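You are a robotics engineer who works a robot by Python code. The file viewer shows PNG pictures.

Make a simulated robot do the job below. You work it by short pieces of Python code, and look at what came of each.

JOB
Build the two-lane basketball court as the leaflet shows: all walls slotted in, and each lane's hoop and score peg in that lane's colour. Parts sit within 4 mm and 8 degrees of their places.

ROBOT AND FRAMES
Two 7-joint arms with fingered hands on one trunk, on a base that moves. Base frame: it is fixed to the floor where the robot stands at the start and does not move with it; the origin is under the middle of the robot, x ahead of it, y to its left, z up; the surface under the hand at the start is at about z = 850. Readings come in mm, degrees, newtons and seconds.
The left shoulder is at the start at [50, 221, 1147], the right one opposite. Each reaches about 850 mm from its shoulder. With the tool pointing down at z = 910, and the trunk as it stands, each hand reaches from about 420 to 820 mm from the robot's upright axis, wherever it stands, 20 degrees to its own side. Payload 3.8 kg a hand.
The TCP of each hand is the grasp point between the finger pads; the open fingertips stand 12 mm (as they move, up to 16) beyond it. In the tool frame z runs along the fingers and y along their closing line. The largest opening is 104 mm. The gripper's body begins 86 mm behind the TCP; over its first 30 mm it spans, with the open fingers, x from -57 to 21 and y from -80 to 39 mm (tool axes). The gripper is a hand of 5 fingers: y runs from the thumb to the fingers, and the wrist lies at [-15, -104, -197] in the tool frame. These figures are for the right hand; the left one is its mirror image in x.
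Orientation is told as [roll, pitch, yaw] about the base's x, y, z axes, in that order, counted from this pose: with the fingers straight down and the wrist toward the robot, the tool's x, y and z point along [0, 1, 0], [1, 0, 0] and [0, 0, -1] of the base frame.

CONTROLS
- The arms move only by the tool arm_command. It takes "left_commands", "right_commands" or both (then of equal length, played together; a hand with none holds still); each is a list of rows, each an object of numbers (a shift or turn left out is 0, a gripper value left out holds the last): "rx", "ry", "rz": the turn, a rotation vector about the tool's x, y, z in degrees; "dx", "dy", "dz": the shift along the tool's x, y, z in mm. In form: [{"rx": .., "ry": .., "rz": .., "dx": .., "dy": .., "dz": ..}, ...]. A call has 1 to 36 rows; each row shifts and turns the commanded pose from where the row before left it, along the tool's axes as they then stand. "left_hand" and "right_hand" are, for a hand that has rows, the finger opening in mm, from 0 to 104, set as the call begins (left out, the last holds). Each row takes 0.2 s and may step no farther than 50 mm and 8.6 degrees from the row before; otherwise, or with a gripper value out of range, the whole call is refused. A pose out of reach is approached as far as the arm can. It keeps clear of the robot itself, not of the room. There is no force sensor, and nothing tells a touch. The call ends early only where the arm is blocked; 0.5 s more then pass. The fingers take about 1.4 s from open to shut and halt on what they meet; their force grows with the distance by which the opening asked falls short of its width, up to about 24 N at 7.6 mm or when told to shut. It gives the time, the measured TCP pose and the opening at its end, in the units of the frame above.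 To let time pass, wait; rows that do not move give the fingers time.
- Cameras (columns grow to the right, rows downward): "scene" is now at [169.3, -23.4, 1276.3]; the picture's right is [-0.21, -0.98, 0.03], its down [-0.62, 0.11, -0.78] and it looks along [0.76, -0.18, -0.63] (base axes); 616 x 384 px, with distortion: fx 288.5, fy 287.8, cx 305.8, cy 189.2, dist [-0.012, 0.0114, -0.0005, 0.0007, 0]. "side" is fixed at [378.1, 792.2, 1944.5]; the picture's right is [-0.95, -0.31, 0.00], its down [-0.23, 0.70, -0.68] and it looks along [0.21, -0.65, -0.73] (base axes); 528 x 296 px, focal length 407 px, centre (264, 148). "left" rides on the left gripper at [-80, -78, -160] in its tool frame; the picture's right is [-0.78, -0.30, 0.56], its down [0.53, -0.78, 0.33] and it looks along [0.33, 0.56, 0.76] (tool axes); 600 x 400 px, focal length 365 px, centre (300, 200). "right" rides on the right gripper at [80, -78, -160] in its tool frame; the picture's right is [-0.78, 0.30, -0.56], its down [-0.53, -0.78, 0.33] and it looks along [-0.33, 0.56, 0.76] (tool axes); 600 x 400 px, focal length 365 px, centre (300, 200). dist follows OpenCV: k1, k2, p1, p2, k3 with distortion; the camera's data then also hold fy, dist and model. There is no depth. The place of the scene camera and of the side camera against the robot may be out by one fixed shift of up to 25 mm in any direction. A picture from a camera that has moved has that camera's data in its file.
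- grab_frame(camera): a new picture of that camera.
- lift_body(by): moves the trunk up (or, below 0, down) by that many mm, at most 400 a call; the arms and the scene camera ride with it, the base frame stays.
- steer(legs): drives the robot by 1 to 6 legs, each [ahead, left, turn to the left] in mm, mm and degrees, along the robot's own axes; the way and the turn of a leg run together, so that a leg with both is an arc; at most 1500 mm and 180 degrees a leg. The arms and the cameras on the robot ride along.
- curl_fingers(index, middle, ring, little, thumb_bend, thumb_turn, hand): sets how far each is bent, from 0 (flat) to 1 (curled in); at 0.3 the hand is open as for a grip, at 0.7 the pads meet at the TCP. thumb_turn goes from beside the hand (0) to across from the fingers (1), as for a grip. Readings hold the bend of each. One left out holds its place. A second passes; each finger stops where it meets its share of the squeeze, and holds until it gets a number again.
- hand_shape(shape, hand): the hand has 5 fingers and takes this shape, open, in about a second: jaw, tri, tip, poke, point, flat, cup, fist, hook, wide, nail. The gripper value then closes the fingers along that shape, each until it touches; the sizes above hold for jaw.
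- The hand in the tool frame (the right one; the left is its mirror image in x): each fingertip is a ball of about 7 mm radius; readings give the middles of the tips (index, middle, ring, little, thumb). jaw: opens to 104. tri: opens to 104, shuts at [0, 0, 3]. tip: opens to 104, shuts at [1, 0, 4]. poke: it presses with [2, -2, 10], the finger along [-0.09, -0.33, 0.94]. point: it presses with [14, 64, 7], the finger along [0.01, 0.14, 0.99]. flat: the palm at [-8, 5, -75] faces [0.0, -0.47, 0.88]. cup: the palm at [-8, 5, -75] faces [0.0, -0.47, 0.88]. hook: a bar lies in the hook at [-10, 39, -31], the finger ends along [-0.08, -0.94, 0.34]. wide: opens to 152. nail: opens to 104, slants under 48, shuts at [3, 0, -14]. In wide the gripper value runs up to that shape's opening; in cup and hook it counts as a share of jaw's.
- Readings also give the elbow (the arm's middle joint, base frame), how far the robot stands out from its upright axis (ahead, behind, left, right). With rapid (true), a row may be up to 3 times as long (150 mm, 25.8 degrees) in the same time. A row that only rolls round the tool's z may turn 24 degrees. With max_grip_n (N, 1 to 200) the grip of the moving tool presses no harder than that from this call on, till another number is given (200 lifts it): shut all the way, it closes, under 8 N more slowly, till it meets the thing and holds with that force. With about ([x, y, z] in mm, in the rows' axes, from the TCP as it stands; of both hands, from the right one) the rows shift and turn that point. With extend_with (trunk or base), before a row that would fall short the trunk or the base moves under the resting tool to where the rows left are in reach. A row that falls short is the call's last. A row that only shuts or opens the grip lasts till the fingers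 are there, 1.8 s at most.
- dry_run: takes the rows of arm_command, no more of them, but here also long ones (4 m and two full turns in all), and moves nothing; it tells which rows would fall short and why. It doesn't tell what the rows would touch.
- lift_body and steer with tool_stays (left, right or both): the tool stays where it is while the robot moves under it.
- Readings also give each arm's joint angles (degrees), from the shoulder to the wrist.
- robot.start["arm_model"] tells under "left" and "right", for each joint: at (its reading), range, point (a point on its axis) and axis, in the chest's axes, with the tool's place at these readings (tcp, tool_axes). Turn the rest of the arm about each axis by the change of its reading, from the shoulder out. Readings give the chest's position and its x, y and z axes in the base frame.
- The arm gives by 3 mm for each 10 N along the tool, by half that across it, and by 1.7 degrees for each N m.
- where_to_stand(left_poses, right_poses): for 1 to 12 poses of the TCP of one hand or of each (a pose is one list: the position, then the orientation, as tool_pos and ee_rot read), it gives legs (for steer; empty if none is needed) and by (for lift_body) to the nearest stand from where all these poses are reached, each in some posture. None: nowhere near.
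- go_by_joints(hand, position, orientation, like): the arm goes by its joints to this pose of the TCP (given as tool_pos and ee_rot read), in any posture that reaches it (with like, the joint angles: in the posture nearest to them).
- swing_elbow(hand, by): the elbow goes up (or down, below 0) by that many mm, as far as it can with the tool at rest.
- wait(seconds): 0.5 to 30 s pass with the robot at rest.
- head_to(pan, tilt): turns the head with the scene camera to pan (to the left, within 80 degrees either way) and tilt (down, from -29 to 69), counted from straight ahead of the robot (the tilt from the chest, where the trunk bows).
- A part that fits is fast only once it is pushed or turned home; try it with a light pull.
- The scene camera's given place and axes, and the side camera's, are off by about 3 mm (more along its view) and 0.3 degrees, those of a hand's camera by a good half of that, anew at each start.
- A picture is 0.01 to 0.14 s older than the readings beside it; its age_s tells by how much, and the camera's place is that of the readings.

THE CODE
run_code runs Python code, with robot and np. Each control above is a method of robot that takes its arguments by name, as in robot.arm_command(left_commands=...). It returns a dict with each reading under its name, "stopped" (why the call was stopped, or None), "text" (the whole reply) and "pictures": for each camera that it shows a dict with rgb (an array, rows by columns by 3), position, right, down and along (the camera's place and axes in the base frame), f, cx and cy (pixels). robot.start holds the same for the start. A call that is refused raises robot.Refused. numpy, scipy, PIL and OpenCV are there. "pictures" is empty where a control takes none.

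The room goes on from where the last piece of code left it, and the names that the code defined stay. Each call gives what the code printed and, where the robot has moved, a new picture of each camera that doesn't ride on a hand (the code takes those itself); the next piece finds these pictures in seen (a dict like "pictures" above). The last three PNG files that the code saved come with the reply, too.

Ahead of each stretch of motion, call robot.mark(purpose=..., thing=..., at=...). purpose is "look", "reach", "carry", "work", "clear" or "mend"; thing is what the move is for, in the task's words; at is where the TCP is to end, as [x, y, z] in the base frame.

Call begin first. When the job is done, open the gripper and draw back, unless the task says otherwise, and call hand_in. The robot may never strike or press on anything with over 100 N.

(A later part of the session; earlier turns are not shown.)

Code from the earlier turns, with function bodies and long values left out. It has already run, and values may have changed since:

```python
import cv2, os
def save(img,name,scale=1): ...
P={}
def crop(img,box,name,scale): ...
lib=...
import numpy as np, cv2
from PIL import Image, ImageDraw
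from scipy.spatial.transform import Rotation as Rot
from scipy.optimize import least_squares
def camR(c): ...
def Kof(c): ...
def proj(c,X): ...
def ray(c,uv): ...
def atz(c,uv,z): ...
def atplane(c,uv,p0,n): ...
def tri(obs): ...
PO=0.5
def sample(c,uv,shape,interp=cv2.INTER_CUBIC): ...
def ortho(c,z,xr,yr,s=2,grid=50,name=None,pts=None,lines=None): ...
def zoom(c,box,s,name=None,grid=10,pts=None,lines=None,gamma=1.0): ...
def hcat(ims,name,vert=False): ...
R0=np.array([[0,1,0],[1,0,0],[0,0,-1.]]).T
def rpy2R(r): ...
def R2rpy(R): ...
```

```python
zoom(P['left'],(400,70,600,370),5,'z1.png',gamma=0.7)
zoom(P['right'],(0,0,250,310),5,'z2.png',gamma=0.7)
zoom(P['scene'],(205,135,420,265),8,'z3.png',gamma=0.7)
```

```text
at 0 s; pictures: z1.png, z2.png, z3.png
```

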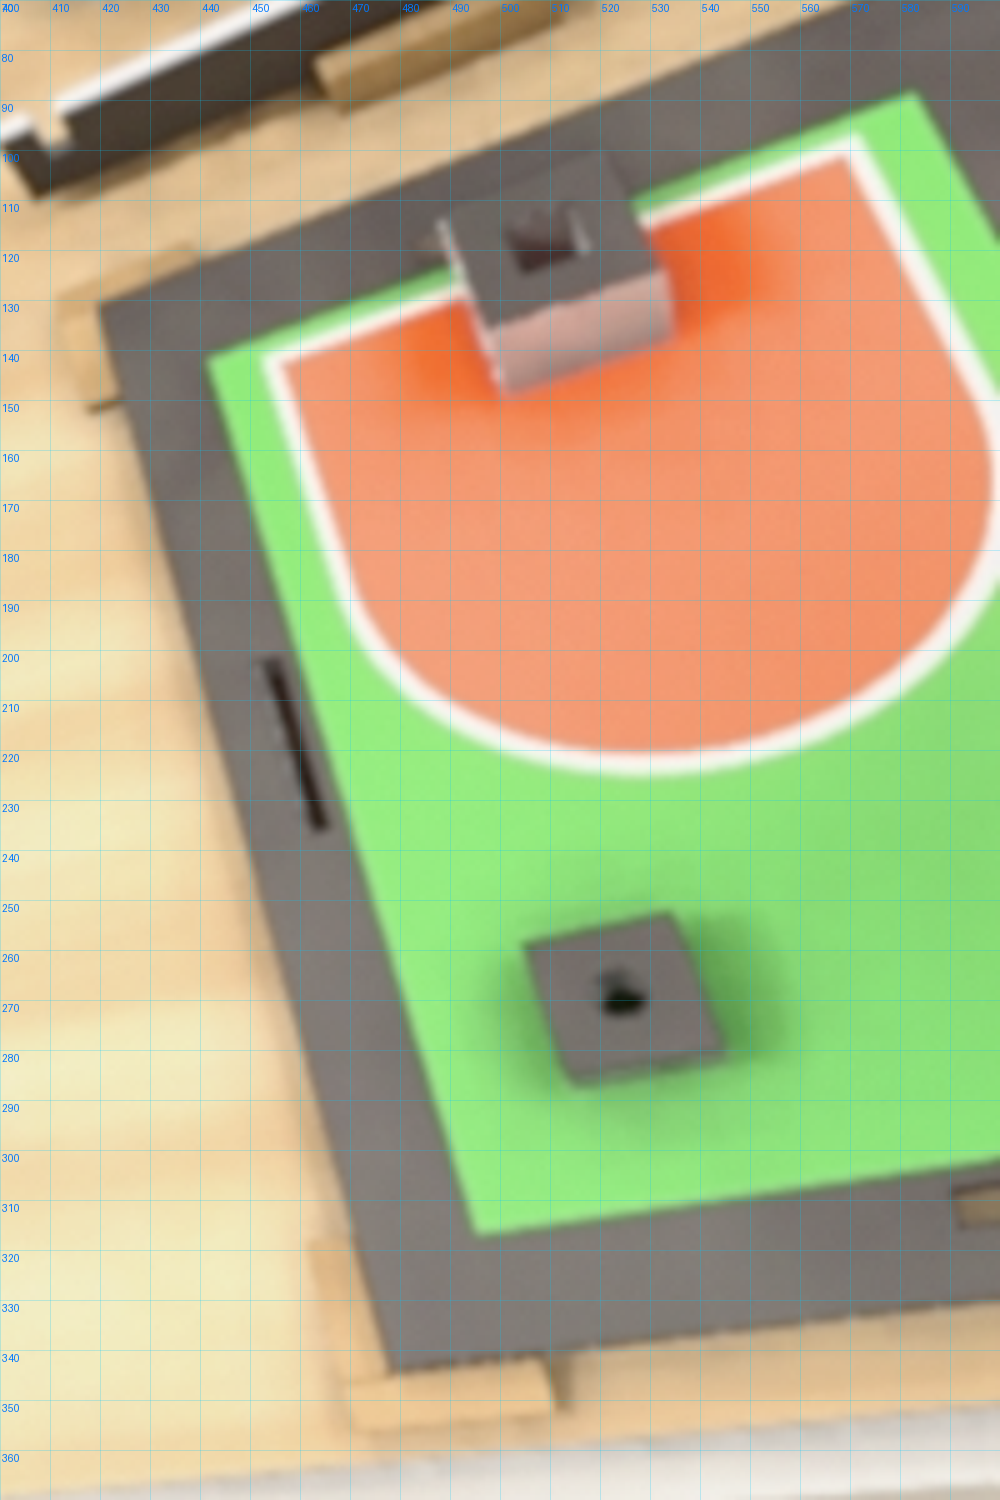

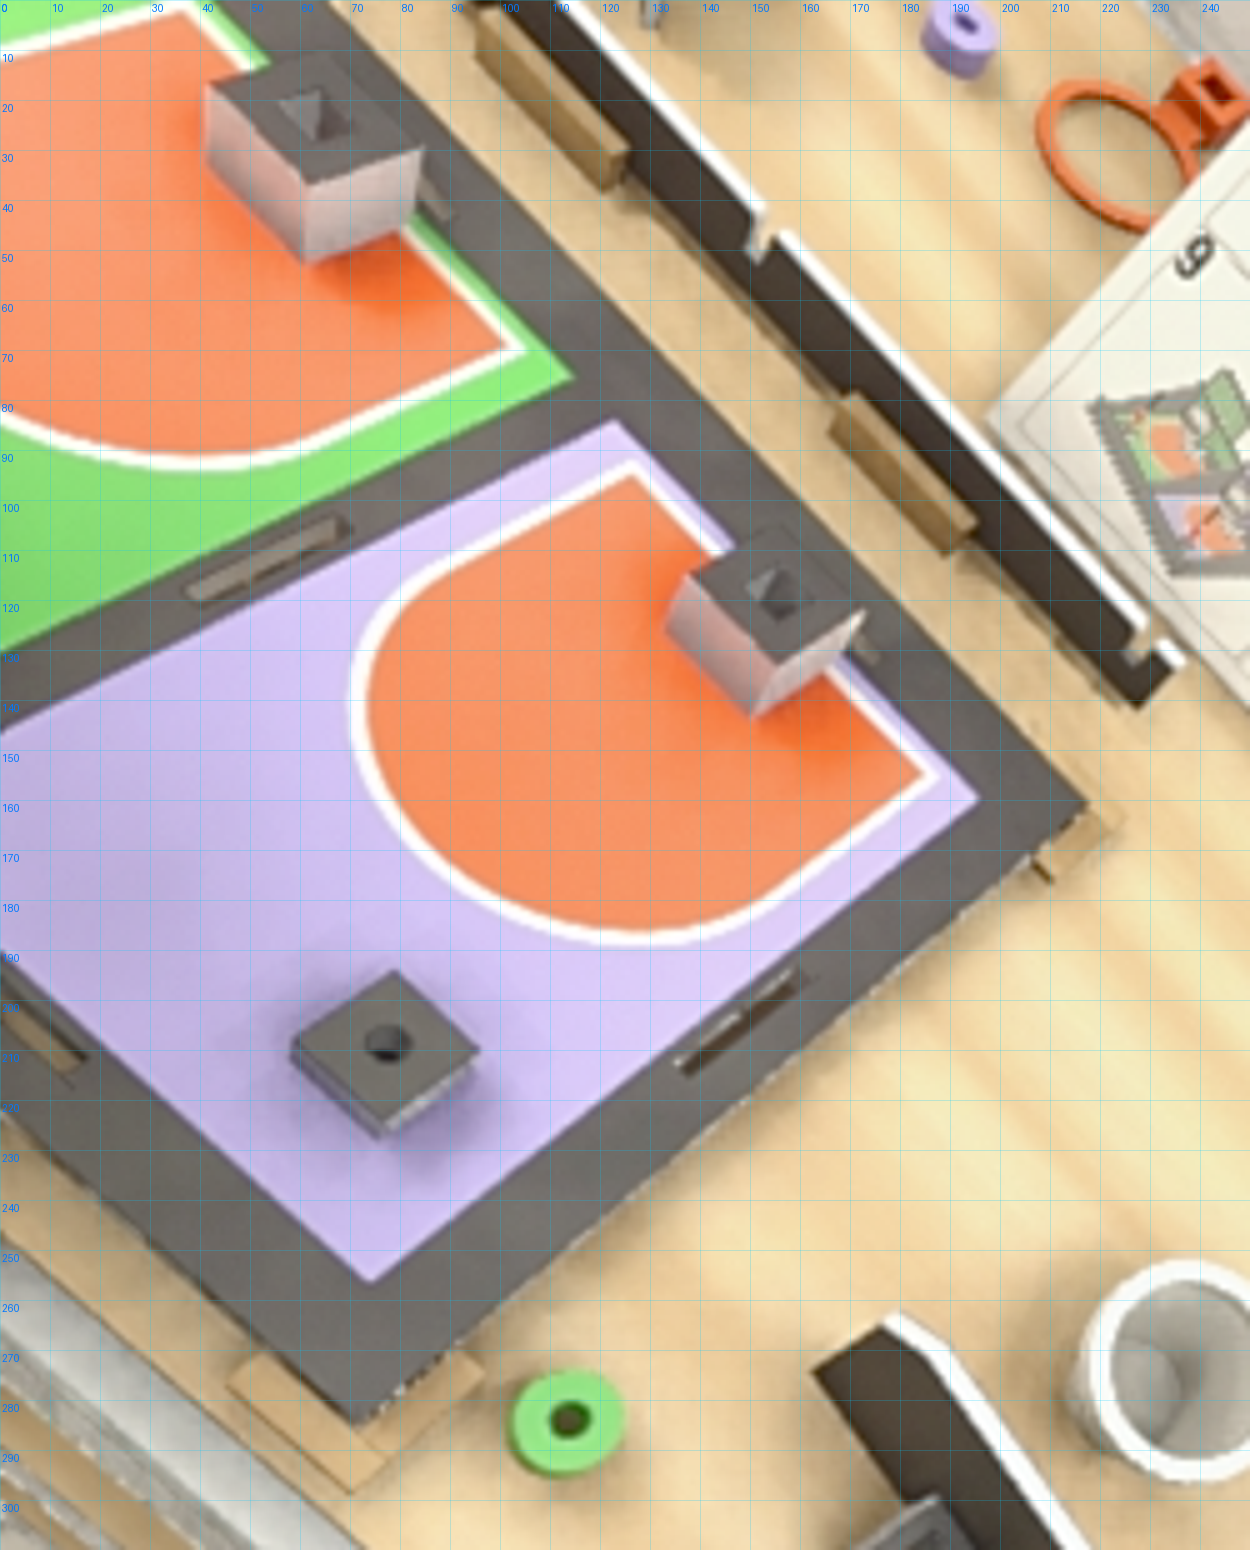

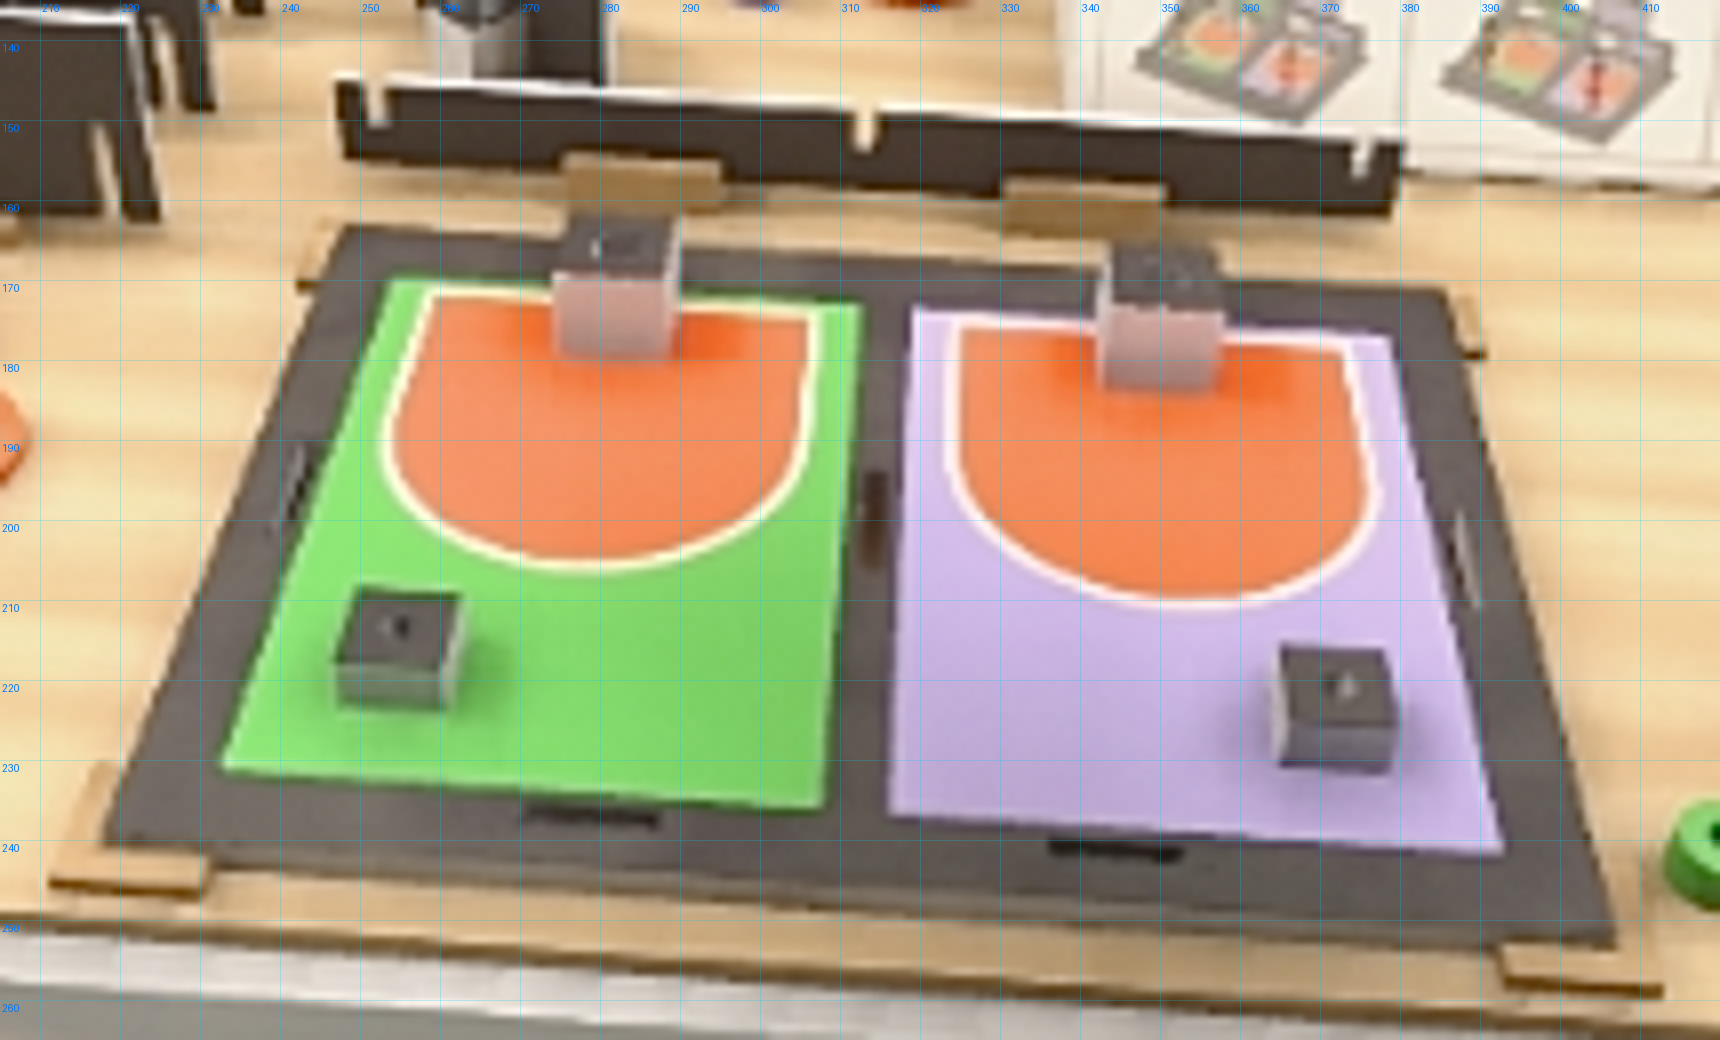

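```python
zoom(P['side'],(215,105,345,210),11,'z1.png',gamma=0.8)
zoom(P['left'],(200,0,480,200),6,'z2.png',gamma=0.7)
zoom(P['scene'],(110,90,340,190),8,'z3.png',gamma=0.7)
```

```text
at 0 s; pictures: z1.png, z2.png, z3.png
```

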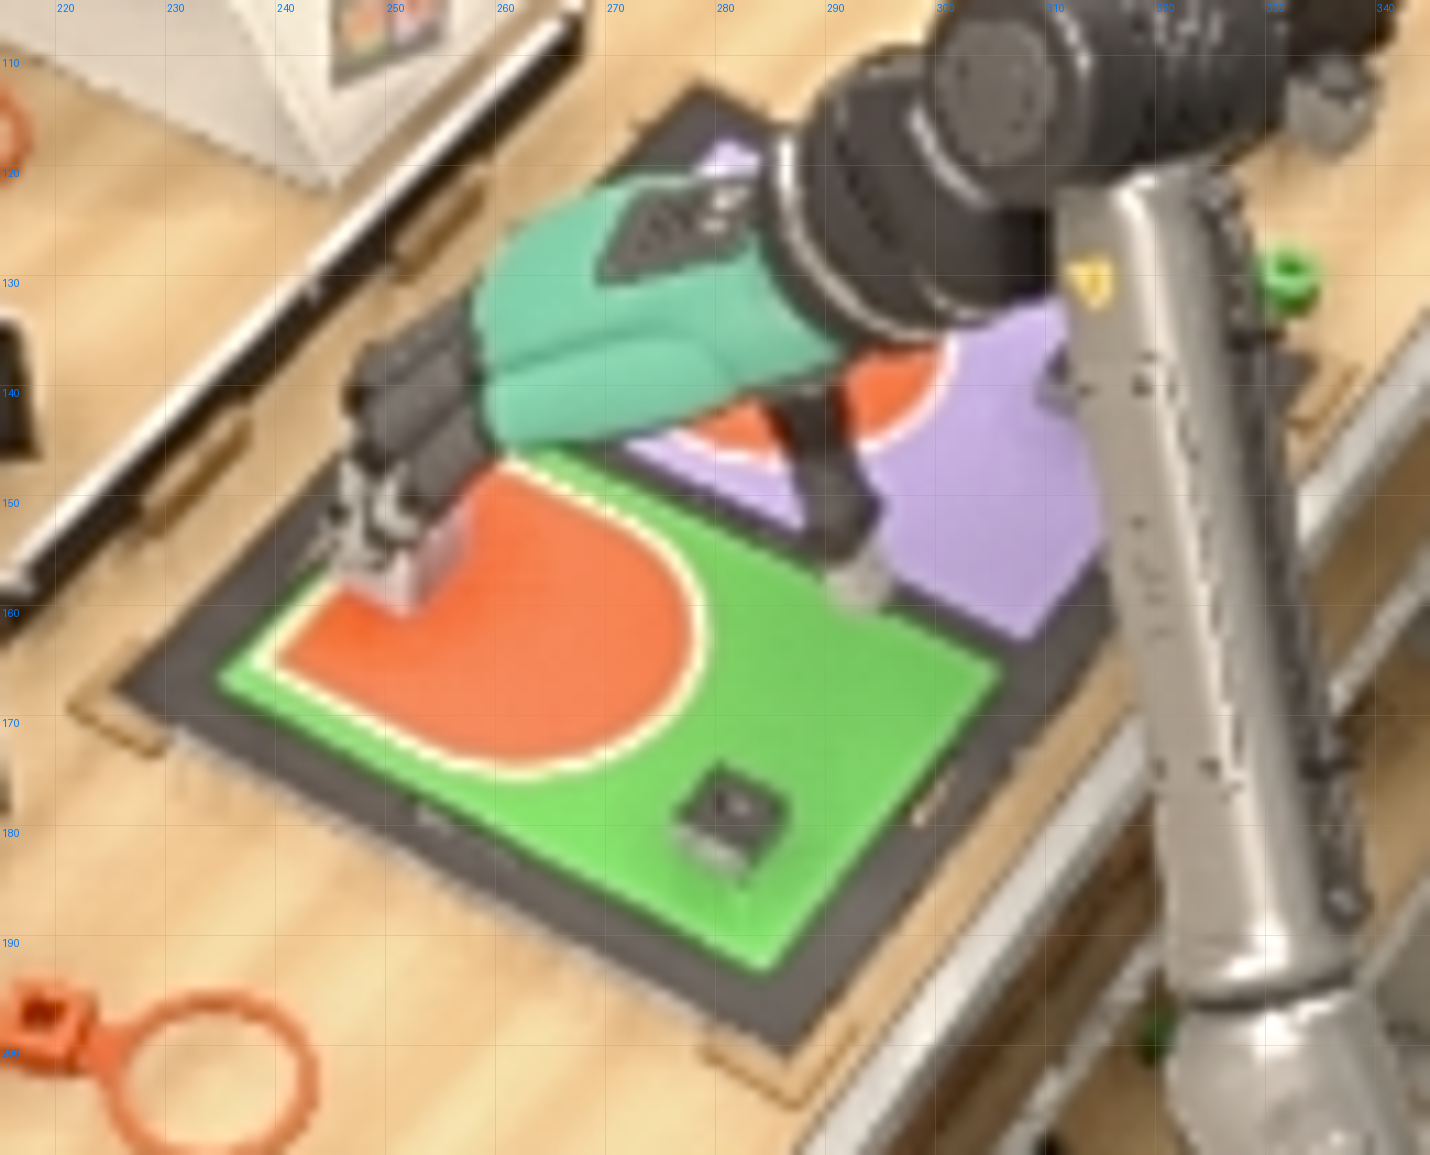

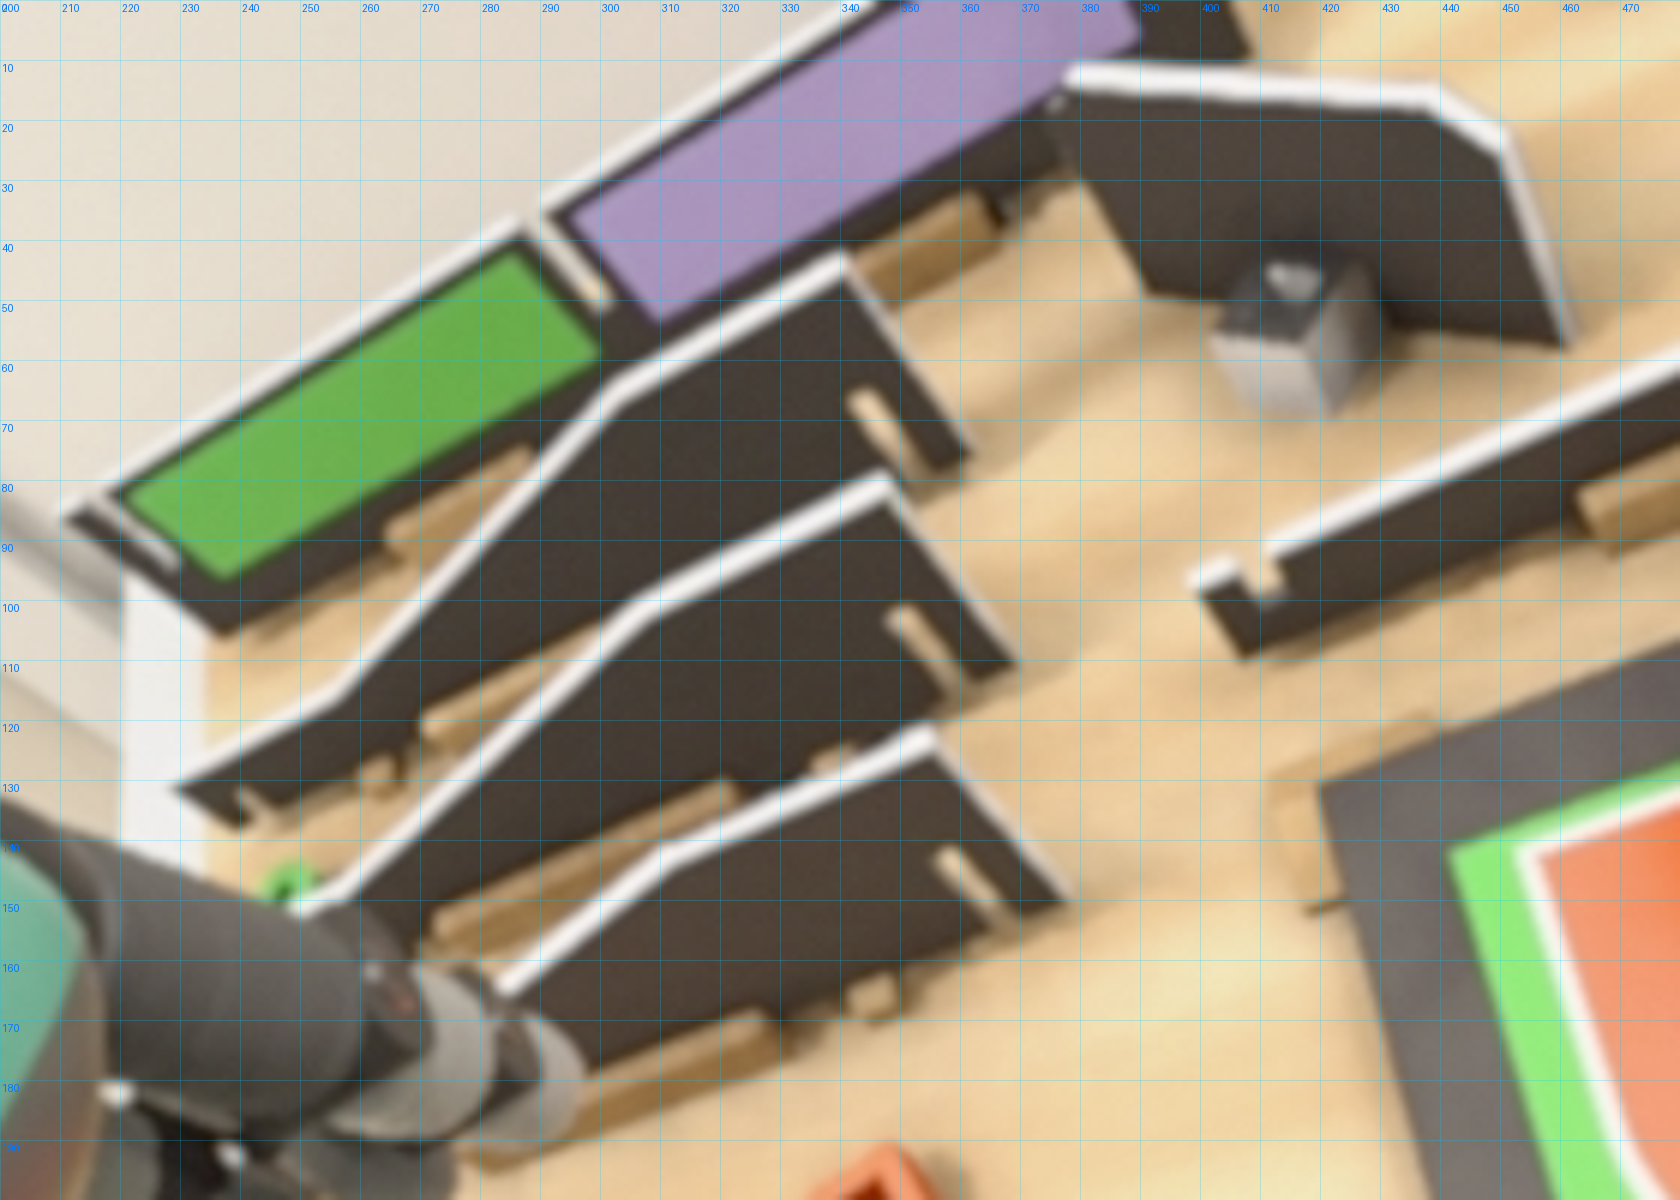

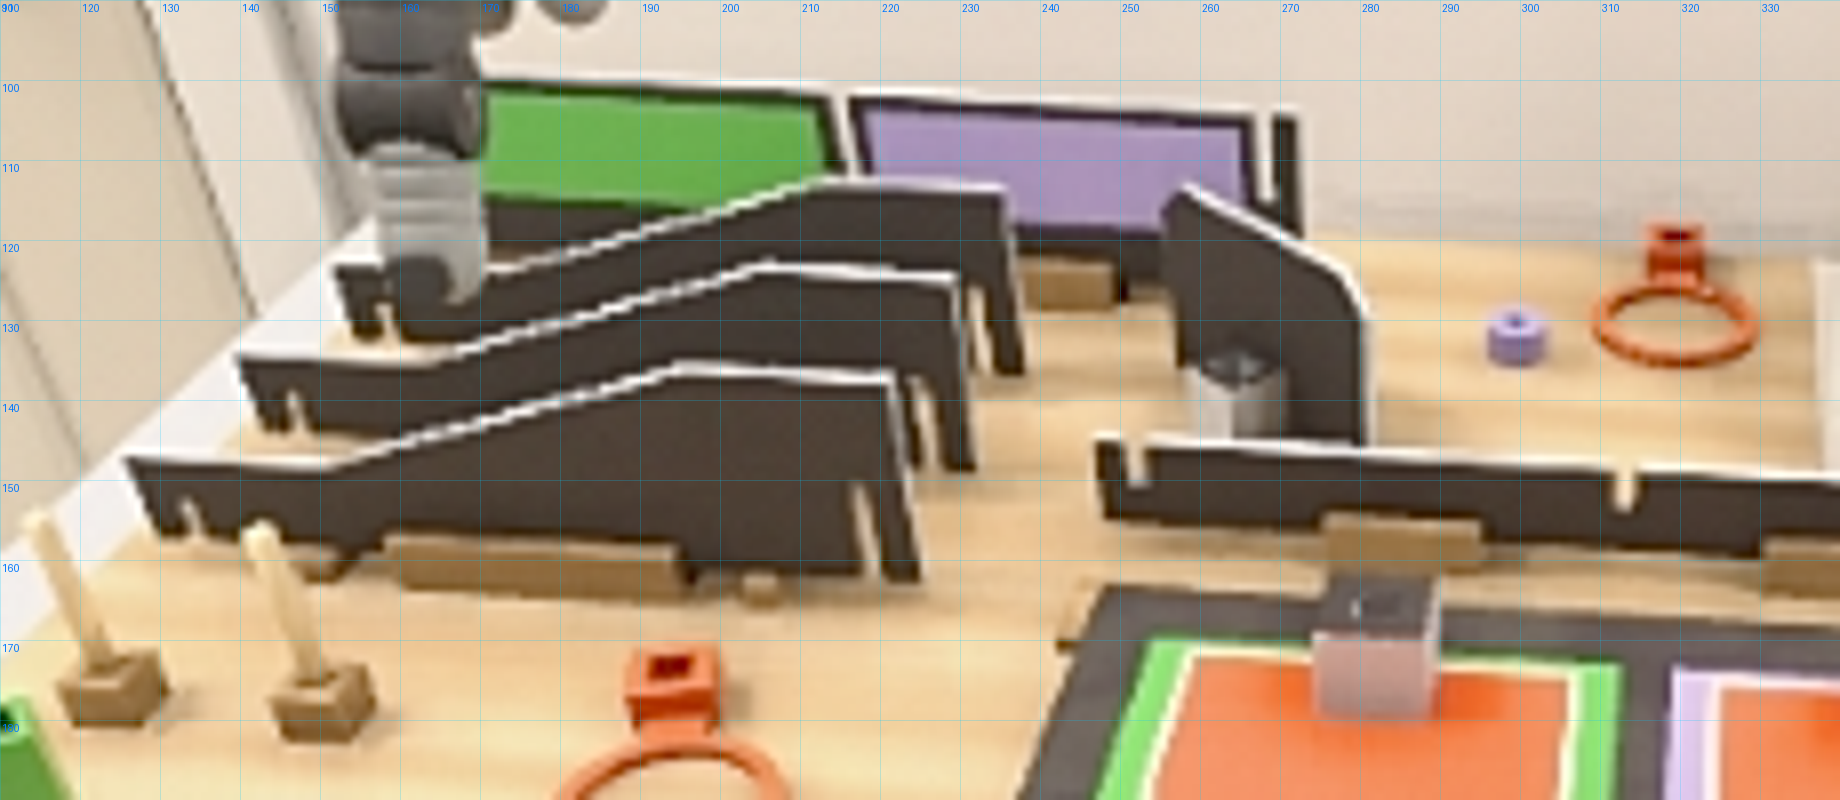

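```python
lib2 = r'''
from scipy.ndimage import map_coordinates, gaussian_filter1d
def corr(c,p):
    """camera corrected by p=[tx,ty,tz (camera axes), rx,ry,rz deg]"""
    R=camR(c); o=dict(c)
    o['position']=np.array(c['position'],float)+np.array(p[:3])@R
    R2=Rot.from_rotvec(np.radians(p[3:6])).as_matrix().T@R
    o['right'],o['down'],o['along']=R2
    return o
def prof(c,uv):
    rgb=c['rgb'].astype(float)
    return np.stack([map_coordinates(rgb[...,k],[uv[...,1]-PO,uv[...,0]-PO],order=1,mode='nearest') for k in range(3)],-1)
def edge_pts(c,A,B,step=3,search=3.0,mincon=40,test=None,w=2.0):
    """subpixel edge points near the projected segment AB; test(colour_minus,colour_plus) filters. minus = left of A->B in the picture"""
    a,b=proj(c,[A,B]); L=np.linalg.norm(b-a)
    if ((np.array([A,B])-c['position'])@c['along']).min()<20: return np.zeros((0,2))
    n=int(min(400,max(2,L/step))); T=np.linspace(0,1,n)
    uv=proj(c,np.array(A)+T[:,None]*(np.array(B)-np.array(A)))
    t=(b-a)/L; nn=np.array([-t[1],t[0]])
    H,W=c['rgb'].shape[:2]
    s=np.arange(-search-w,search+w+.01,.25); out=[]
    k=int(w/.25)
    for p in uv:
        q=p+s[:,None]*nn
        if q.min()<1 or q[:,0].max()>W-1 or q[:,1].max()>H-1: continue
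        pr=(prof(c,q)+prof(c,q+t*.8)+prof(c,q-t*.8))/3
        g=np.linalg.norm(gaussian_filter1d(pr,2,axis=0,order=1),axis=1)
        best=None
        idx=[i for i in range(k,len(s)-k) if g[i]>=g[i-1] and g[i]>=g[i+1]]
        for i in sorted(idx,key=lambda i:-g[i]):
            c0,c1=pr[i-k],pr[i+k]
            if np.linalg.norm(c1-c0)<mincon: continue
            if test is not None and not test(c0,c1): continue
            d=c1-c0; f=(pr[i-k:i+k+1]-c0)@d/(d@d)
            j=np.where((f[:-1]<.5)&(f[1:]>=.5))[0]
            if len(j)==0: continue
            j=j[np.argmin(abs(j-k))]
            best=s[i-k+j]+.25*(.5-f[j])/(f[j+1]-f[j]); break
        if best is not None: out.append(p+best*nn)
    return np.array(out).reshape(-1,2)
def line_res(c,A,B,pts):
    """signed pixel distance of the points from the projected 3D line"""
    if len(pts)==0: return np.zeros(0)
    n=np.cross(np.array(A)-c['position'],np.array(B)-c['position'])
    R=camR(c); nc=R@n
    d=ray(c,pts)@R.T; d=d/d[:,2:3]
    return (d@nc)/np.hypot(nc[0],nc[1])*c['f']
def Rz(a):
    a=np.radians(a); return np.array([[np.cos(a),-np.sin(a),0],[np.sin(a),np.cos(a),0],[0,0,1.]])
def isgreen(c): return c[1]>c[0]+25 and c[1]>c[2]+35
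def ispurple(c): return c[2]>c[1]+12 and c[2]>110 and c[0]>c[1]-3
def isdark(c): return max(c)<125 and max(c)-min(c)<32
def lane_segs(d):
    lx,yi,yo=d[:3]; S=[]
    for sg,col in((1,isgreen),(-1,ispurple)):
        t=(lambda col:(lambda a,b:(col(a) and isdark(b)) or (col(b) and isdark(a))))(col)
        C=[(-lx,sg*yi),(lx,sg*yi),(lx,sg*yo),(-lx,sg*yo)]
        if sg<0: C=C[::-1]
        for i in range(4):
            a=np.array(C[i]+(0.,)); b=np.array(C[(i+1)%4]+(0.,))
            S.append((a+(b-a)*.03,b-(b-a)*.03,t))
    return S
'''
open('lib2.py','w').write(lib2); exec(lib2)
obs={'left':{'gBL':(441.4,142.0),'gBR':(583.0,88.2),'gFL':(495.2,317.0),'bBL':(419.4,131.0),'bFL':(478.4,344.8)},
'right':{'gBR':(114.8,75.6),'pBL':(122.6,83.8),'pBR':(196,159.6),'pFR':(74.2,256.6),'bBR':(217.8,160.6),'bFR':(71.4,285.4)},
'scene':{'gBL':(254.0,169.9),'gBR':(312.75,173.1),'gFL':(232.6,230.9),'gFR':(307.75,236.0),'pBL':(319.25,173.4),'pBR':(378.5,177.1),'pFL':(316.1,236.5),'pFR':(393.0,241.75)},
'side':{'gBL':(215+217/11,105+679/11),'gFL':(215+765/11,105+974/11),'gFR':(215+1002/11,105+667/11),'pFL':(215+1028/11,105+643/11),'pBR':(215+728/11,105+137/11),'bBL':(215+113/11,105+688/11),'bBR':(215+698/11,105+80/11)}}
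def mpts(d):
    lx,yi,yo,bx,by=d
    return {'gBL':(lx,yo,0),'gBR':(lx,yi,0),'gFL':(-lx,yo,0),'gFR':(-lx,yi,0),'pBL':(lx,-yi,0),'pBR':(lx,-yo,0),'pFL':(-lx,-yi,0),'pFR':(-lx,-yo,0),'bBL':(bx,by,0),'bBR':(bx,-by,0),'bFL':(-bx,by,0),'bFR':(-bx,-by,0)}
cams=['left','right','scene','side']
pri={'left':[1.5]*3+[.17]*3,'right':[1.5]*3+[.17]*3,'scene':[13]*3+[.3]*3,'side':[13]*3+[.3]*3}
def res(x):
    r=[]; M=mpts(x[4:9])
    for i,k in enumerate(cams):
        p=x[9+6*i:15+6*i]; c=corr(P[k],p); r+=list(p/pri[k])
        for n,uv in obs[k].items(): r+=list((proj(c,x[:3]+Rz(x[3])@M[n])[0]-uv)/.4)
    return np.array(r)
s=least_squares(res,np.r_[630,-155,856,-15,105,8,150,130,170,np.zeros(24)])
print(s.x[:9],s.cost); print(s.x[9:].reshape(4,6)); print(np.sqrt(np.diag(np.linalg.inv(s.jac.T@s.jac)))[:9])
x0=s.x.copy()
E={}
for i,k in enumerate(cams):
    c=corr(P[k],x0[9+6*i:15+6*i])
    E[k]=[edge_pts(c,x0[:3]+Rz(x0[3])@a,x0[:3]+Rz(x0[3])@b,test=t,search=2) for a,b,t in lane_segs(x0[4:7])]
    print(k,[len(e) for e in E[k]])
def res2(x):
    r=[]; M=mpts(x[4:9]); S=lane_segs(x[4:7])
    for i,k in enumerate(cams):
        p=x[9+6*i:15+6*i]; c=corr(P[k],p); r+=list(p/pri[k])
        for n,uv in obs[k].items():
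            if n[0]=='b': r+=list((proj(c,x[:3]+Rz(x[3])@M[n])[0]-uv)/.6)
        for (a,b,t),e in zip(S,E[k]):
            r+=list((line_res(c,x[:3]+Rz(x[3])@a,x[:3]+Rz(x[3])@b,e)-x[33+i])/.3)
        r.append(x[33+i]/.2)
    return np.array(r)
s=least_squares(res2,np.r_[x0,np.zeros(4)],loss='soft_l1')
print(s.x[:9],s.cost,len(s.fun)); print(s.x[9:33].reshape(4,6),s.x[33:]); print(np.sqrt(np.diag(np.linalg.inv(s.jac.T@s.jac)))[:9])
x0=s.x.copy()
```

```text
[ 623.71 -158.24  865.64  -15.52  101.33    7.51  149.61  125.15  171.  ] 23.817404224937864
[[-0.78  0.75 -0.26 -0.17  0.05 -0.04]
 [ 0.53  0.17  0.62 -0.05  0.03  0.18]
 [ 8.4   0.38 10.56  0.16 -0.03  0.02]
 [-1.23 -1.11  8.05 -0.1   0.04 -0.12]]
[1.88 1.4  3.47 0.11 0.75 0.25 1.04 0.95 1.2 ]
left [9, 35, 57, 36, 0, 0, 0, 0]
right [42, 17, 0, 0, 48, 22, 45, 31]
scene [19, 3, 20, 23, 20, 3, 19, 24]
side [13, 1, 17, 11, 2, 1, 7, 3]
[ 622.02 -157.91  869.07  -15.53  100.45    7.78  148.69  123.4   170.29] 35.01338590219561 568
[[-0.97  0.78 -0.46 -0.06  0.14  0.03]
 [ 0.4   0.22  0.92  0.12 -0.01  0.09]
 [ 9.8  -1.57 11.29  0.13 -0.1   0.12]
 [-4.53 -1.57  7.56 -0.02  0.24 -0.12]] [0.01 0.08 0.01 0.15]
[2.   1.43 3.46 0.12 0.77 0.18 1.08 1.09 1.31]
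at 0 s; pictures: none, as the robot has not moved
```

```python
CP=x0[:4].copy()
CC={k:x0[9+6*i:15+6*i].copy() for i,k in enumerate(cams)}
def toC(c,cp=None):
    cp=CP if cp is None else cp
    o=dict(c); Rm=Rz(cp[3])
    o['position']=(np.array(c['position'])-cp[:3])@Rm
    for k in('right','down','along'): o[k]=np.array(c[k])@Rm
    return o
def C2W(p): return CP[:3]+np.array(p,float)@Rz(CP[3]).T
def W2C(p): return (np.array(p,float)-CP[:3])@Rz(CP[3])
Q0={k:toC(corr(P[k],CC[k])) for k in cams}
ortho(Q0['side'],-6,(-200,520),(-560,560),1.6,50,'o1.png')
ortho(Q0['scene'],-6,(-200,520),(-560,560),1.6,50,'o2.png')
ortho(Q0['left'],-6,(-200,520),(-100,560),2,50,'o3.png')
print(W2C([0,0,0]))
```

```text
[-641.6   -14.4  -869.07]
at 0 s; pictures: o1.png, o2.png, o3.png
```

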